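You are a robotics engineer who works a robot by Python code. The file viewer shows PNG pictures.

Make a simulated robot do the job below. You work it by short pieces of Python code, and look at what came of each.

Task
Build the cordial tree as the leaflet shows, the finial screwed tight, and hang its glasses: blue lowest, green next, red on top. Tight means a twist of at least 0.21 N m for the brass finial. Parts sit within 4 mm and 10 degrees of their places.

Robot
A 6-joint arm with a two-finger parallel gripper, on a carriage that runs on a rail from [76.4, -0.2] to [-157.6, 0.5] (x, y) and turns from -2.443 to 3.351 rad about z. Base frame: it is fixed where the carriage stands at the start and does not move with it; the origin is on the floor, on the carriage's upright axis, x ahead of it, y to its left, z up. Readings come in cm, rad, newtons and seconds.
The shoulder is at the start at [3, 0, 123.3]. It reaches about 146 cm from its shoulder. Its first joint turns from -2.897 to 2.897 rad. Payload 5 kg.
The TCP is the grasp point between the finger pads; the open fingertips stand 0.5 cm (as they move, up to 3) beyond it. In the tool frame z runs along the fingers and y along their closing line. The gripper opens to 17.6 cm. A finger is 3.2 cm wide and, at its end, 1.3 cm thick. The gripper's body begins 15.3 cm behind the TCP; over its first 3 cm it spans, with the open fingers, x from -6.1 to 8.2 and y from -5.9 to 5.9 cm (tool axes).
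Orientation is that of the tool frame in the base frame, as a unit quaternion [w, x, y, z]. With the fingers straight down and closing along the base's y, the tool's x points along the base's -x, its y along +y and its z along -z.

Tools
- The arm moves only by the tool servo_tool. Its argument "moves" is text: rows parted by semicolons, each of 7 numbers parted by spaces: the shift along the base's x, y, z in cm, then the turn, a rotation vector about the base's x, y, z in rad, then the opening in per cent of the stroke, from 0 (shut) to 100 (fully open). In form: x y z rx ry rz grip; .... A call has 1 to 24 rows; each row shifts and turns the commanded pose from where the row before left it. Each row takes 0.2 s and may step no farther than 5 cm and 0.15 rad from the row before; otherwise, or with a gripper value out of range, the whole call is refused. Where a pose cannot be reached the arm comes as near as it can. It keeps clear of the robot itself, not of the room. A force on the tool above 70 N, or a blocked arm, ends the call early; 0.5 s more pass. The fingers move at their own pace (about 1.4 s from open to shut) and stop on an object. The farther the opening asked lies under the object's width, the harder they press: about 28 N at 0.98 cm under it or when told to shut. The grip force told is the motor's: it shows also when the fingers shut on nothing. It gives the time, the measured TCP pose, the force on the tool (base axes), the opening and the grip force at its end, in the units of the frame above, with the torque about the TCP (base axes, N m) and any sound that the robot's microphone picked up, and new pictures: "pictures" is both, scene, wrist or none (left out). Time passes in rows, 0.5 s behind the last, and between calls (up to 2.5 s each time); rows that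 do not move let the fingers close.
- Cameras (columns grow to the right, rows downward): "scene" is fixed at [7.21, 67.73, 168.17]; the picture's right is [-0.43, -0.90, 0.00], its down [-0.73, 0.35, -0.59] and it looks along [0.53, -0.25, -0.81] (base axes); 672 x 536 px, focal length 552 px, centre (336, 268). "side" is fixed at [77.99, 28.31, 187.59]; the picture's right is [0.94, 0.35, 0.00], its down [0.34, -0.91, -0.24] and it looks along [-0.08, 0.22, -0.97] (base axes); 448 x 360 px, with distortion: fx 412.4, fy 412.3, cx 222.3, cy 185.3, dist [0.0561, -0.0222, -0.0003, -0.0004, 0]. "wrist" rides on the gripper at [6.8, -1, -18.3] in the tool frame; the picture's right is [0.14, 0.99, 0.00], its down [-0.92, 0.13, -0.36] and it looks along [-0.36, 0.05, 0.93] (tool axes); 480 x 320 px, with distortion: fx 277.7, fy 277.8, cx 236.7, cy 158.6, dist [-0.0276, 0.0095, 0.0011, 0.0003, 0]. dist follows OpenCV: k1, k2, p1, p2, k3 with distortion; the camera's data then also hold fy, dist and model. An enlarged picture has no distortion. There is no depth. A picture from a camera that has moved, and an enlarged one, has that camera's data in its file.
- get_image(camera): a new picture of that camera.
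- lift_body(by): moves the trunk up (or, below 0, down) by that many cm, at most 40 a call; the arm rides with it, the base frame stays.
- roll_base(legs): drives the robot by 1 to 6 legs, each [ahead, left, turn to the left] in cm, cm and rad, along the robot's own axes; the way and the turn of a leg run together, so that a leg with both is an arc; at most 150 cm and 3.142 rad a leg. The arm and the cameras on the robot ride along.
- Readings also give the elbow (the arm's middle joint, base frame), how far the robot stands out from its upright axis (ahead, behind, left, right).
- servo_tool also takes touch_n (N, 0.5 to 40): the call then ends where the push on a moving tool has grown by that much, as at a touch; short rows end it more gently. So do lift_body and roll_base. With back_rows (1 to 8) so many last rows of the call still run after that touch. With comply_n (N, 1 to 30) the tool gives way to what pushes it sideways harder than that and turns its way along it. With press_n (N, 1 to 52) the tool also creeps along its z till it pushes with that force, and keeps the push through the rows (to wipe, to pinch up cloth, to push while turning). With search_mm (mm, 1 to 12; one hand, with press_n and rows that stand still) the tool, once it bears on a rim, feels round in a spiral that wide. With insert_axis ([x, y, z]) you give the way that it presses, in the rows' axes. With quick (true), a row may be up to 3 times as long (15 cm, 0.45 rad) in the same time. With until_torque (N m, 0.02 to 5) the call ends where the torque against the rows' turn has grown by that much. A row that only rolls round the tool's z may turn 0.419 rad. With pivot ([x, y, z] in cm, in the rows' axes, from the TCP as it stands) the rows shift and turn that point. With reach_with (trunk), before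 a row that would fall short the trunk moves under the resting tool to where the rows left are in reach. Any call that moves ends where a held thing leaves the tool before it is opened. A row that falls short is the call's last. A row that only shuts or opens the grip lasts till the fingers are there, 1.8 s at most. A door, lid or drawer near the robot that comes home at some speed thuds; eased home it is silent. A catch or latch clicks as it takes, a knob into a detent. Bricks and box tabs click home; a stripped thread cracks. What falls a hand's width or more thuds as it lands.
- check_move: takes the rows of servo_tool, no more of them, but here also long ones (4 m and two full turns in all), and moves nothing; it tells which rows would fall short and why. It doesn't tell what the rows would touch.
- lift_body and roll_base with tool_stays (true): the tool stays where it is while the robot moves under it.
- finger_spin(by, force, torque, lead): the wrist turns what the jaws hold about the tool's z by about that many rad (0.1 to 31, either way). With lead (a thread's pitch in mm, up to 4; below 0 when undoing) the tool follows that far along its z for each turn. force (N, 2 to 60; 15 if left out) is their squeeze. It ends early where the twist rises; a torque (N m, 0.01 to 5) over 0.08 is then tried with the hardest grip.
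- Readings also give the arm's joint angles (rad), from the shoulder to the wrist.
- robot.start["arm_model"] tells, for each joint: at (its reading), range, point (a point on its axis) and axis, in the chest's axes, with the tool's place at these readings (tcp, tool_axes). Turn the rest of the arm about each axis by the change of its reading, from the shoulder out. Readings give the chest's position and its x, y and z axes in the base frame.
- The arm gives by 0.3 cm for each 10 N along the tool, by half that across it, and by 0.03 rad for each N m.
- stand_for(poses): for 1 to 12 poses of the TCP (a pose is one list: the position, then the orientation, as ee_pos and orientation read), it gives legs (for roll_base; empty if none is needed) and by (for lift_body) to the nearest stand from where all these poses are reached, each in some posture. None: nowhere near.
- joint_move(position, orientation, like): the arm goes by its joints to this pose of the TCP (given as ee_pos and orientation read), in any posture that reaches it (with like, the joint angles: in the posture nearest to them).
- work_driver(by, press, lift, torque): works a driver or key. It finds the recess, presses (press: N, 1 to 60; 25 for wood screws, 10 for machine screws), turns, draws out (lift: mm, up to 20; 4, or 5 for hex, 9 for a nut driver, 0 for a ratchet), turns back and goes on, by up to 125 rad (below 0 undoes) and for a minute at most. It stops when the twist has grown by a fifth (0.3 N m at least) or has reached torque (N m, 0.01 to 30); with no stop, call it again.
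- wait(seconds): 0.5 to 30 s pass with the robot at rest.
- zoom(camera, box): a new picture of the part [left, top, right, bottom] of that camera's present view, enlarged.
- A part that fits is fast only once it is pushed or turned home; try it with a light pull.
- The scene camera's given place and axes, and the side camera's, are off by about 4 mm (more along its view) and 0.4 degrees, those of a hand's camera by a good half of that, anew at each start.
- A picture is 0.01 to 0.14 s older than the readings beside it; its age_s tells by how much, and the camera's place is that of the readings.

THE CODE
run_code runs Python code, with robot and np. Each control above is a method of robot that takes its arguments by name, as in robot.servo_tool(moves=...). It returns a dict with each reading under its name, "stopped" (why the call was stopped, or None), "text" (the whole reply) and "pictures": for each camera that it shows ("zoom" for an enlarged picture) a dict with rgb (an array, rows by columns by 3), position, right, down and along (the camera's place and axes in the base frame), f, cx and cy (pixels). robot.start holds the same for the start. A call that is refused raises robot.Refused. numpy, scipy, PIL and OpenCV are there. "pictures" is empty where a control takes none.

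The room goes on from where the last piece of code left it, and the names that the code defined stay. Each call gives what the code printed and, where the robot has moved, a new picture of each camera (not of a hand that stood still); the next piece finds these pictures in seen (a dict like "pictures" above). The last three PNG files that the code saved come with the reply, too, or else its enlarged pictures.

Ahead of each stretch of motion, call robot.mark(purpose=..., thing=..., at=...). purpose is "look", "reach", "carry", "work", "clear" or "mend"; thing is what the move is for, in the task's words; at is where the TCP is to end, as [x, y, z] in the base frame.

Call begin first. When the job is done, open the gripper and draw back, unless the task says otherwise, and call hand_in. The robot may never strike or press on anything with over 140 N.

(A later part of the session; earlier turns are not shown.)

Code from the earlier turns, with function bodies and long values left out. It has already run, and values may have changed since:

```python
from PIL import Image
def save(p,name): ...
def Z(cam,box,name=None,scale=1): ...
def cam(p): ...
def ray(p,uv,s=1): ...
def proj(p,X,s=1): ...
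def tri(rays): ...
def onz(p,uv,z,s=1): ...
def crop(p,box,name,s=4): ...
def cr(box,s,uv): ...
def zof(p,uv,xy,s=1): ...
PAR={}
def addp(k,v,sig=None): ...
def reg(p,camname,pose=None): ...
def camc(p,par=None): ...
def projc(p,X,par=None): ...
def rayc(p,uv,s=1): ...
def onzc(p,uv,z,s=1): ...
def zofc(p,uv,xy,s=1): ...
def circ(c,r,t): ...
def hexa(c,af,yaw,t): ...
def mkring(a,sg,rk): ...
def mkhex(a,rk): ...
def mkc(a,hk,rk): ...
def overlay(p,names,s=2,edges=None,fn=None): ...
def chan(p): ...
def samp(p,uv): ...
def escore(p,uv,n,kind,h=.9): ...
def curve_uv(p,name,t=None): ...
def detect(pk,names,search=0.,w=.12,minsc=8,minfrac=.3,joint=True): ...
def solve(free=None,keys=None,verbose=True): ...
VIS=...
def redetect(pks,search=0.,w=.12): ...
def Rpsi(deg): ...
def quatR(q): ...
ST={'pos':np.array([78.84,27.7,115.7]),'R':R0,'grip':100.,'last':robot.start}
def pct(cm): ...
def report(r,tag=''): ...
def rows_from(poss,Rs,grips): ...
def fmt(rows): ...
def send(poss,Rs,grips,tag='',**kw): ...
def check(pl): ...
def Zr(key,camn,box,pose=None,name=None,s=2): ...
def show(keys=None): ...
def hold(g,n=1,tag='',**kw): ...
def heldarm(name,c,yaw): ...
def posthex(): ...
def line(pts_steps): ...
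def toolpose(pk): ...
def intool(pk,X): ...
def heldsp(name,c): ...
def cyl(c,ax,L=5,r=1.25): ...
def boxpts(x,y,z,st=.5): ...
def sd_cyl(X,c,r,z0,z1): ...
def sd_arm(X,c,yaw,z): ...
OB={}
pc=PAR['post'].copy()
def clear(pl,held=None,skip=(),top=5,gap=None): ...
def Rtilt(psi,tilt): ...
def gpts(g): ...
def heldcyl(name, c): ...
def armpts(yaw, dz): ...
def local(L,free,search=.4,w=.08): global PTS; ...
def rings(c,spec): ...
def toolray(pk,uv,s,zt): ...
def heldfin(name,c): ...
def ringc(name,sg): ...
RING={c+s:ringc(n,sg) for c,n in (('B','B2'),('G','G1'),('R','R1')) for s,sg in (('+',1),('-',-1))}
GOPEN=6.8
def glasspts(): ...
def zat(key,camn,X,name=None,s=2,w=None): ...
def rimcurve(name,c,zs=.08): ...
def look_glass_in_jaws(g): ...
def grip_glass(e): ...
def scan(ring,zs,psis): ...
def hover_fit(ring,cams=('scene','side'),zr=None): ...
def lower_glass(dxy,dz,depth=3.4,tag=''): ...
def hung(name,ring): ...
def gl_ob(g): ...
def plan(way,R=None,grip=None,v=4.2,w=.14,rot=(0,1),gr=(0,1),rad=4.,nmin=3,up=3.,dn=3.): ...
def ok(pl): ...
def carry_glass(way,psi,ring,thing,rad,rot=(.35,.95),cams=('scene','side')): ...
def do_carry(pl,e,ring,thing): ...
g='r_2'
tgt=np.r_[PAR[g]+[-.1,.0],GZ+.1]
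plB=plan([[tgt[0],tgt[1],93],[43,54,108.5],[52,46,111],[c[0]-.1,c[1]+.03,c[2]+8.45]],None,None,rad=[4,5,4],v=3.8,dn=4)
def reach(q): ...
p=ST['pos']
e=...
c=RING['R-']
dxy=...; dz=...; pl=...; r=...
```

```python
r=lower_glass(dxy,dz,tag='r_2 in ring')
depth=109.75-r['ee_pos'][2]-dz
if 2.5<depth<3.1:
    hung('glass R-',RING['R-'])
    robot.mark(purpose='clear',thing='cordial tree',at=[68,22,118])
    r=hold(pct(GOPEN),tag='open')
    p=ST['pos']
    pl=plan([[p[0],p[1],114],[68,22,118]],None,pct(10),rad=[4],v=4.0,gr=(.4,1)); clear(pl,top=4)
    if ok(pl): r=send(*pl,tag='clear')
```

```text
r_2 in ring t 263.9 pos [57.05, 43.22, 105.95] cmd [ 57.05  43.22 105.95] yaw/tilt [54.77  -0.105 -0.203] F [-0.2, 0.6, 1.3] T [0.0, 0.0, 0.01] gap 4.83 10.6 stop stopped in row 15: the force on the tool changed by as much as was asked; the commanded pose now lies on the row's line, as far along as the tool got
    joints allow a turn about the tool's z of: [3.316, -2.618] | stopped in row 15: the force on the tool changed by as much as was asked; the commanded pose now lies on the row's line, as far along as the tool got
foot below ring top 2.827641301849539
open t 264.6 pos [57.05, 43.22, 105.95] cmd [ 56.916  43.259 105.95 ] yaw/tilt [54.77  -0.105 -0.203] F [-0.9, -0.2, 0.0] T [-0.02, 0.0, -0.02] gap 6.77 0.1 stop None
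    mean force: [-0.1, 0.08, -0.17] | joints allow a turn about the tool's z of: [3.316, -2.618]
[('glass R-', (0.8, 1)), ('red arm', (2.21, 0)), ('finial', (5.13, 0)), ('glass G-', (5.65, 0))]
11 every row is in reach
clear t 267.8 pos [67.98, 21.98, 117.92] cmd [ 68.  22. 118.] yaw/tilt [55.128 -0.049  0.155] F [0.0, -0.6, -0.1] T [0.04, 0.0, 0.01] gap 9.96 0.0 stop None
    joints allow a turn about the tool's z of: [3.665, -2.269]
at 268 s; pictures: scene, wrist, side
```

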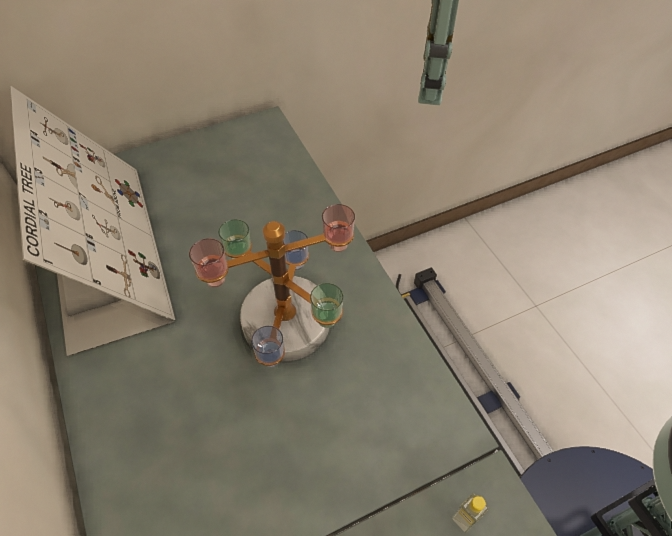

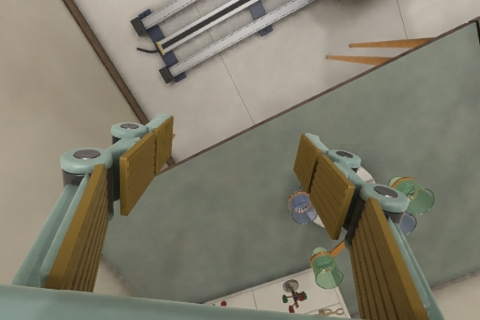

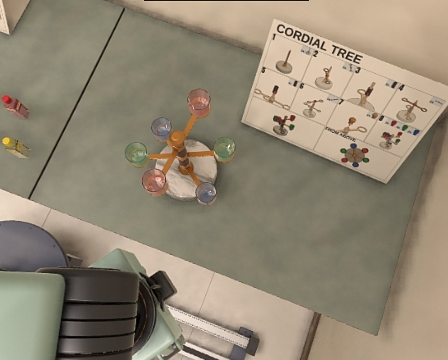

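```python
for k,c in RING.items():
    nm='end'+k; rimcurve(nm,c+[0,0,3.93],.5); L=[]
    for cn in ('scene','side'):
        zat(nm+cn,cn,c+[0,0,3]); VIS[nm+cn]=[nm]; L.append(nm+cn)
    local(L,[nm],search=.4); print('\n',k,'rim - ring',PAR[nm]-c)
heldfin('HF6',[58.05,53.24,103.1]); zat('endFs','scene',np.r_[pc,104]); zat('endFd','side',np.r_[pc,104]); VIS['endFs']=['HF6','HF6b']; VIS['endFd']=['HF6']
local(['endFs','endFd'],['HF6','HF6t']); show(['HF6','HF6t'])
Z('scene',[175,195,385,375],'a.png',2); Z('side',[110,80,410,215],'b.png',3)
a=np.asarray(robot.start['pictures']['side']['rgb']).astype(np.uint8); b=np.asarray(seen['side']['rgb']).astype(np.uint8)
Image.fromarray(np.hstack([a,b])).resize((1792,720)).save('c.png')
```

```text
endB+scene endB+ [-0.015  0.014]; endB+side endB+ [-0.004  0.036]; rms 0.675752770953112 85
rms 0.6359654591152947 82

 B+ rim - ring [ 0.013 -0.021  3.89 ]
endB-scene endB- [-0.009  0.043]; endB-side endB- [0.053 0.053]; rms 0.6130273382247422 100
rms 0.6069574040086597 100

 B- rim - ring [0.023 0.003 3.853]
endG+scene endG+ [-0.018 -0.045]; endG+side endG+ [0.016 0.054]; rms 0.7749487165355881 96
rms 0.7462594987855792 95

 G+ rim - ring [ 0.039 -0.01   3.895]
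endG-scene endG- [-0.025  0.025]; endG-side endG- [-0.024  0.013]; rms 0.5908766051467917 101
rms 0.5971193155281378 100

 G- rim - ring [-0.005  0.008  3.906]
endR+scene endR+ [-0.019 -0.019]; endR+side endR+ [0.065 0.029]; rms 0.7794191196344671 98
rms 0.7222324096624388 94

 R+ rim - ring [0.044 0.014 3.902]
endR-scene endR- [0.026 0.051]; endR-side endR- [-0.025  0.009]; rms 0.6471497969071497 98
rms 0.6017953514923399 97

 R- rim - ring [-0.007 -0.009  3.89 ]
endFs HF6 [0.008 0.008]; endFs HF6b [0.121 0.146]; endFd HF6 [-0.023  0.045]; rms 0.888923754572607 182
rms 0.5870073691637074 183
HF6 [ 58.081  53.222 103.068] [0.017 0.016 0.01 ]
HF6t [ 0.002 -0.006] [0.005 0.005]
at 268 s; pictures: a.png, b.png, c.png
```

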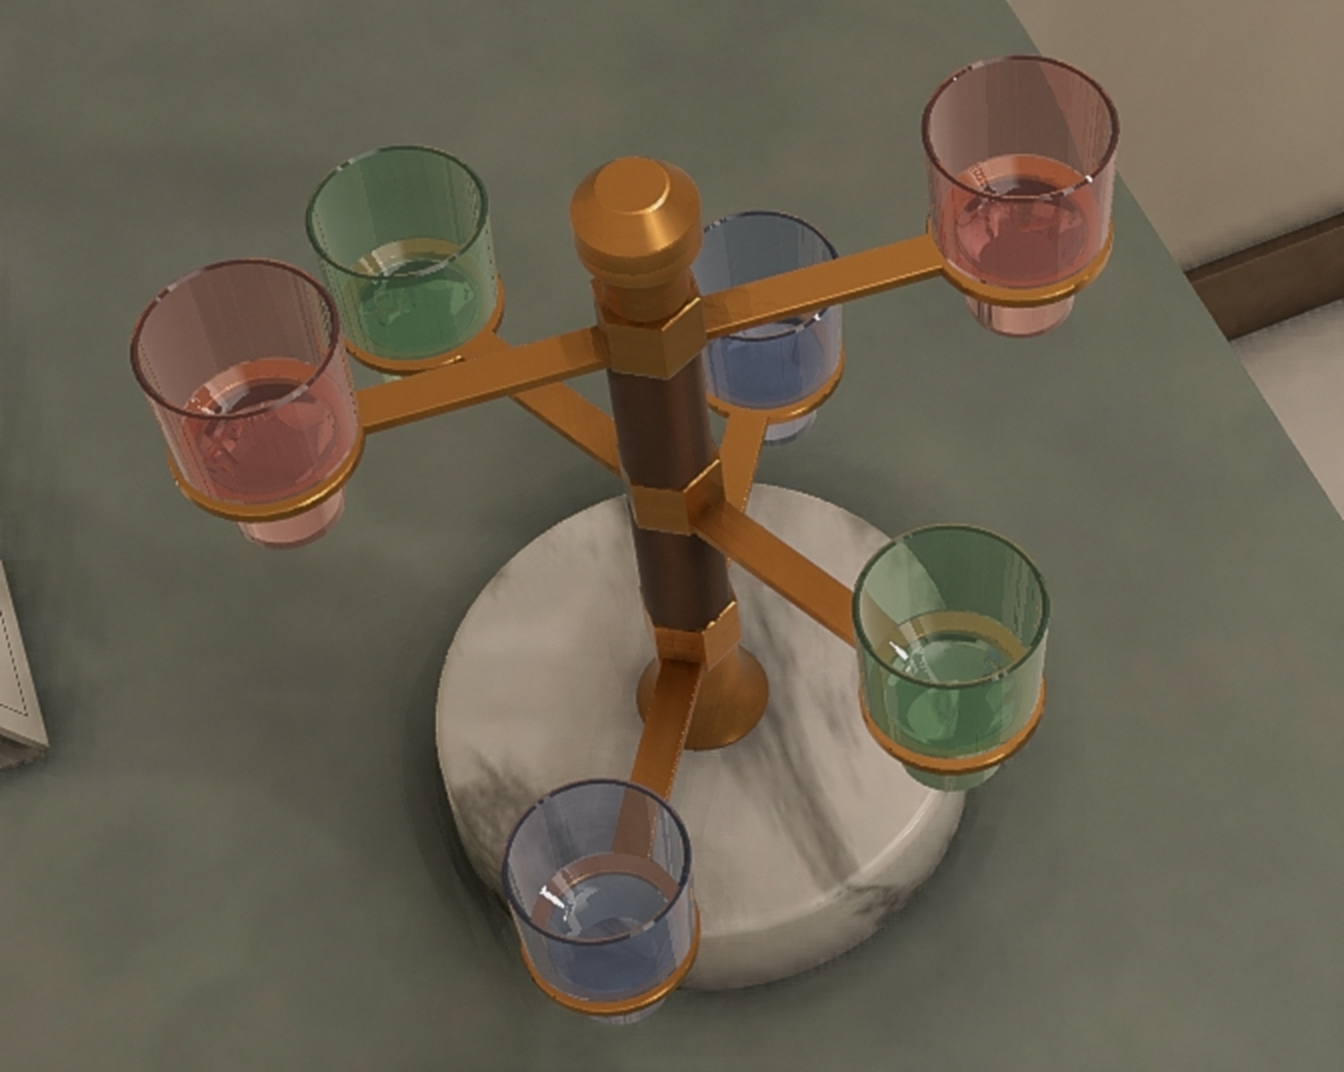

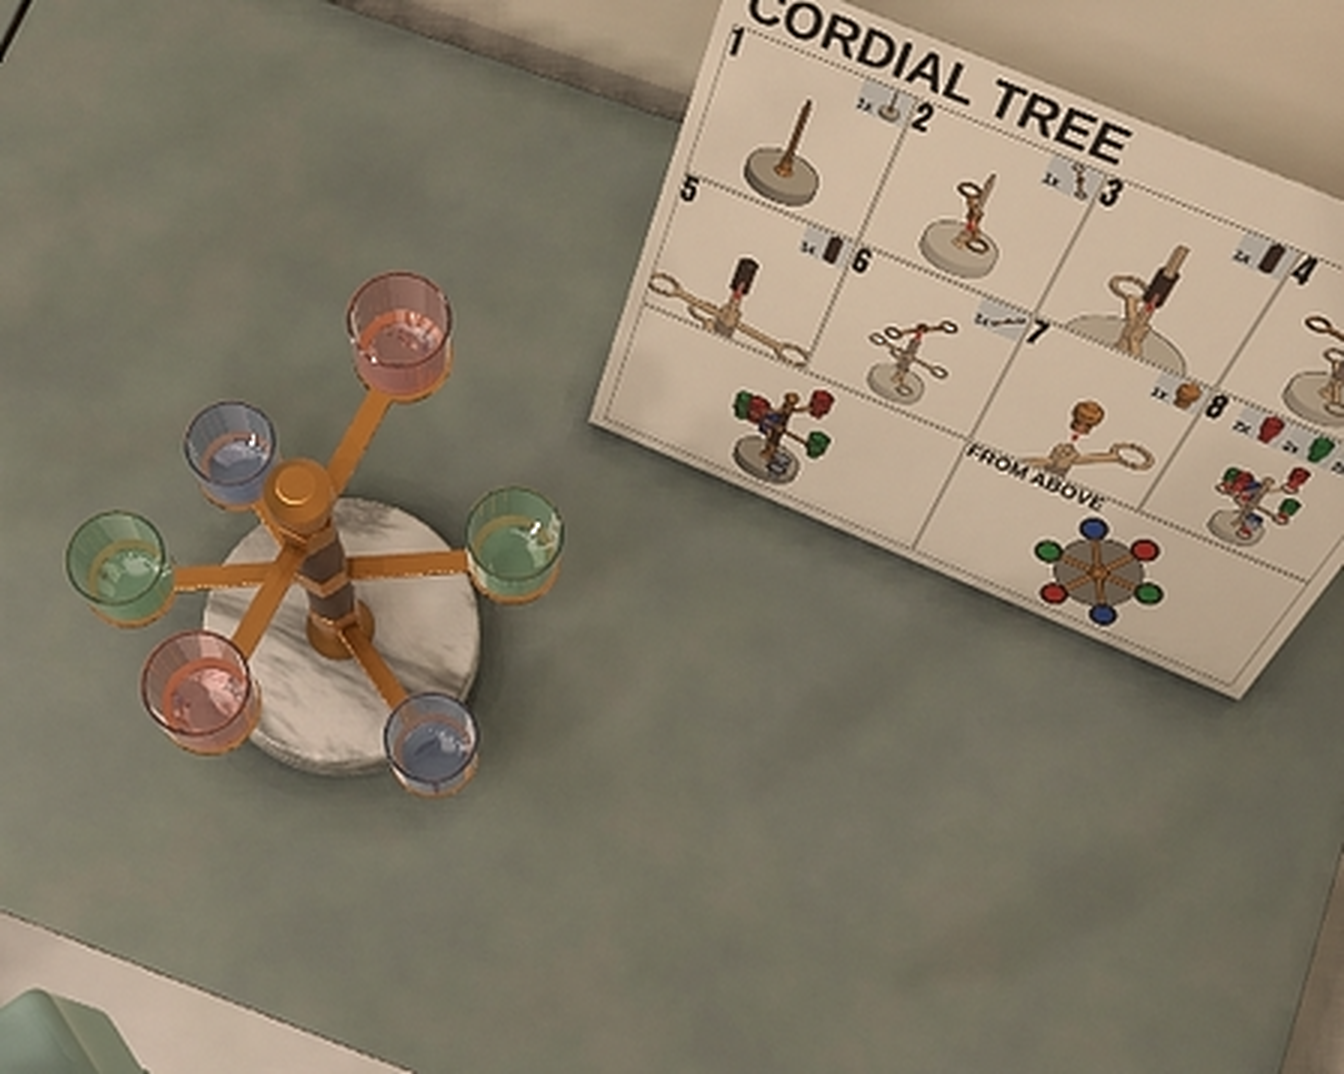

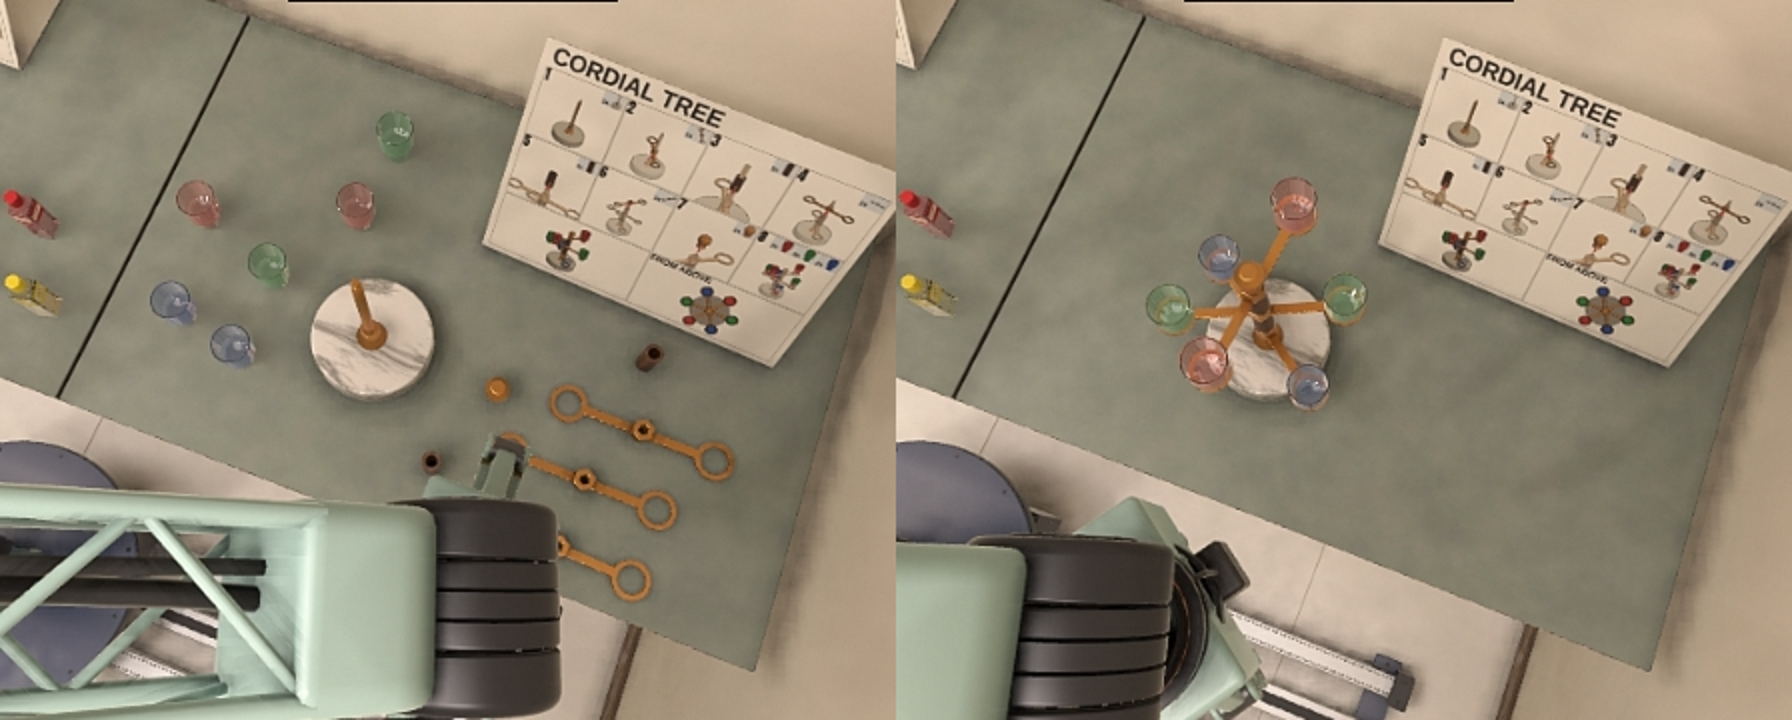

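Request:
hand_in()

```text
Handed in.
```

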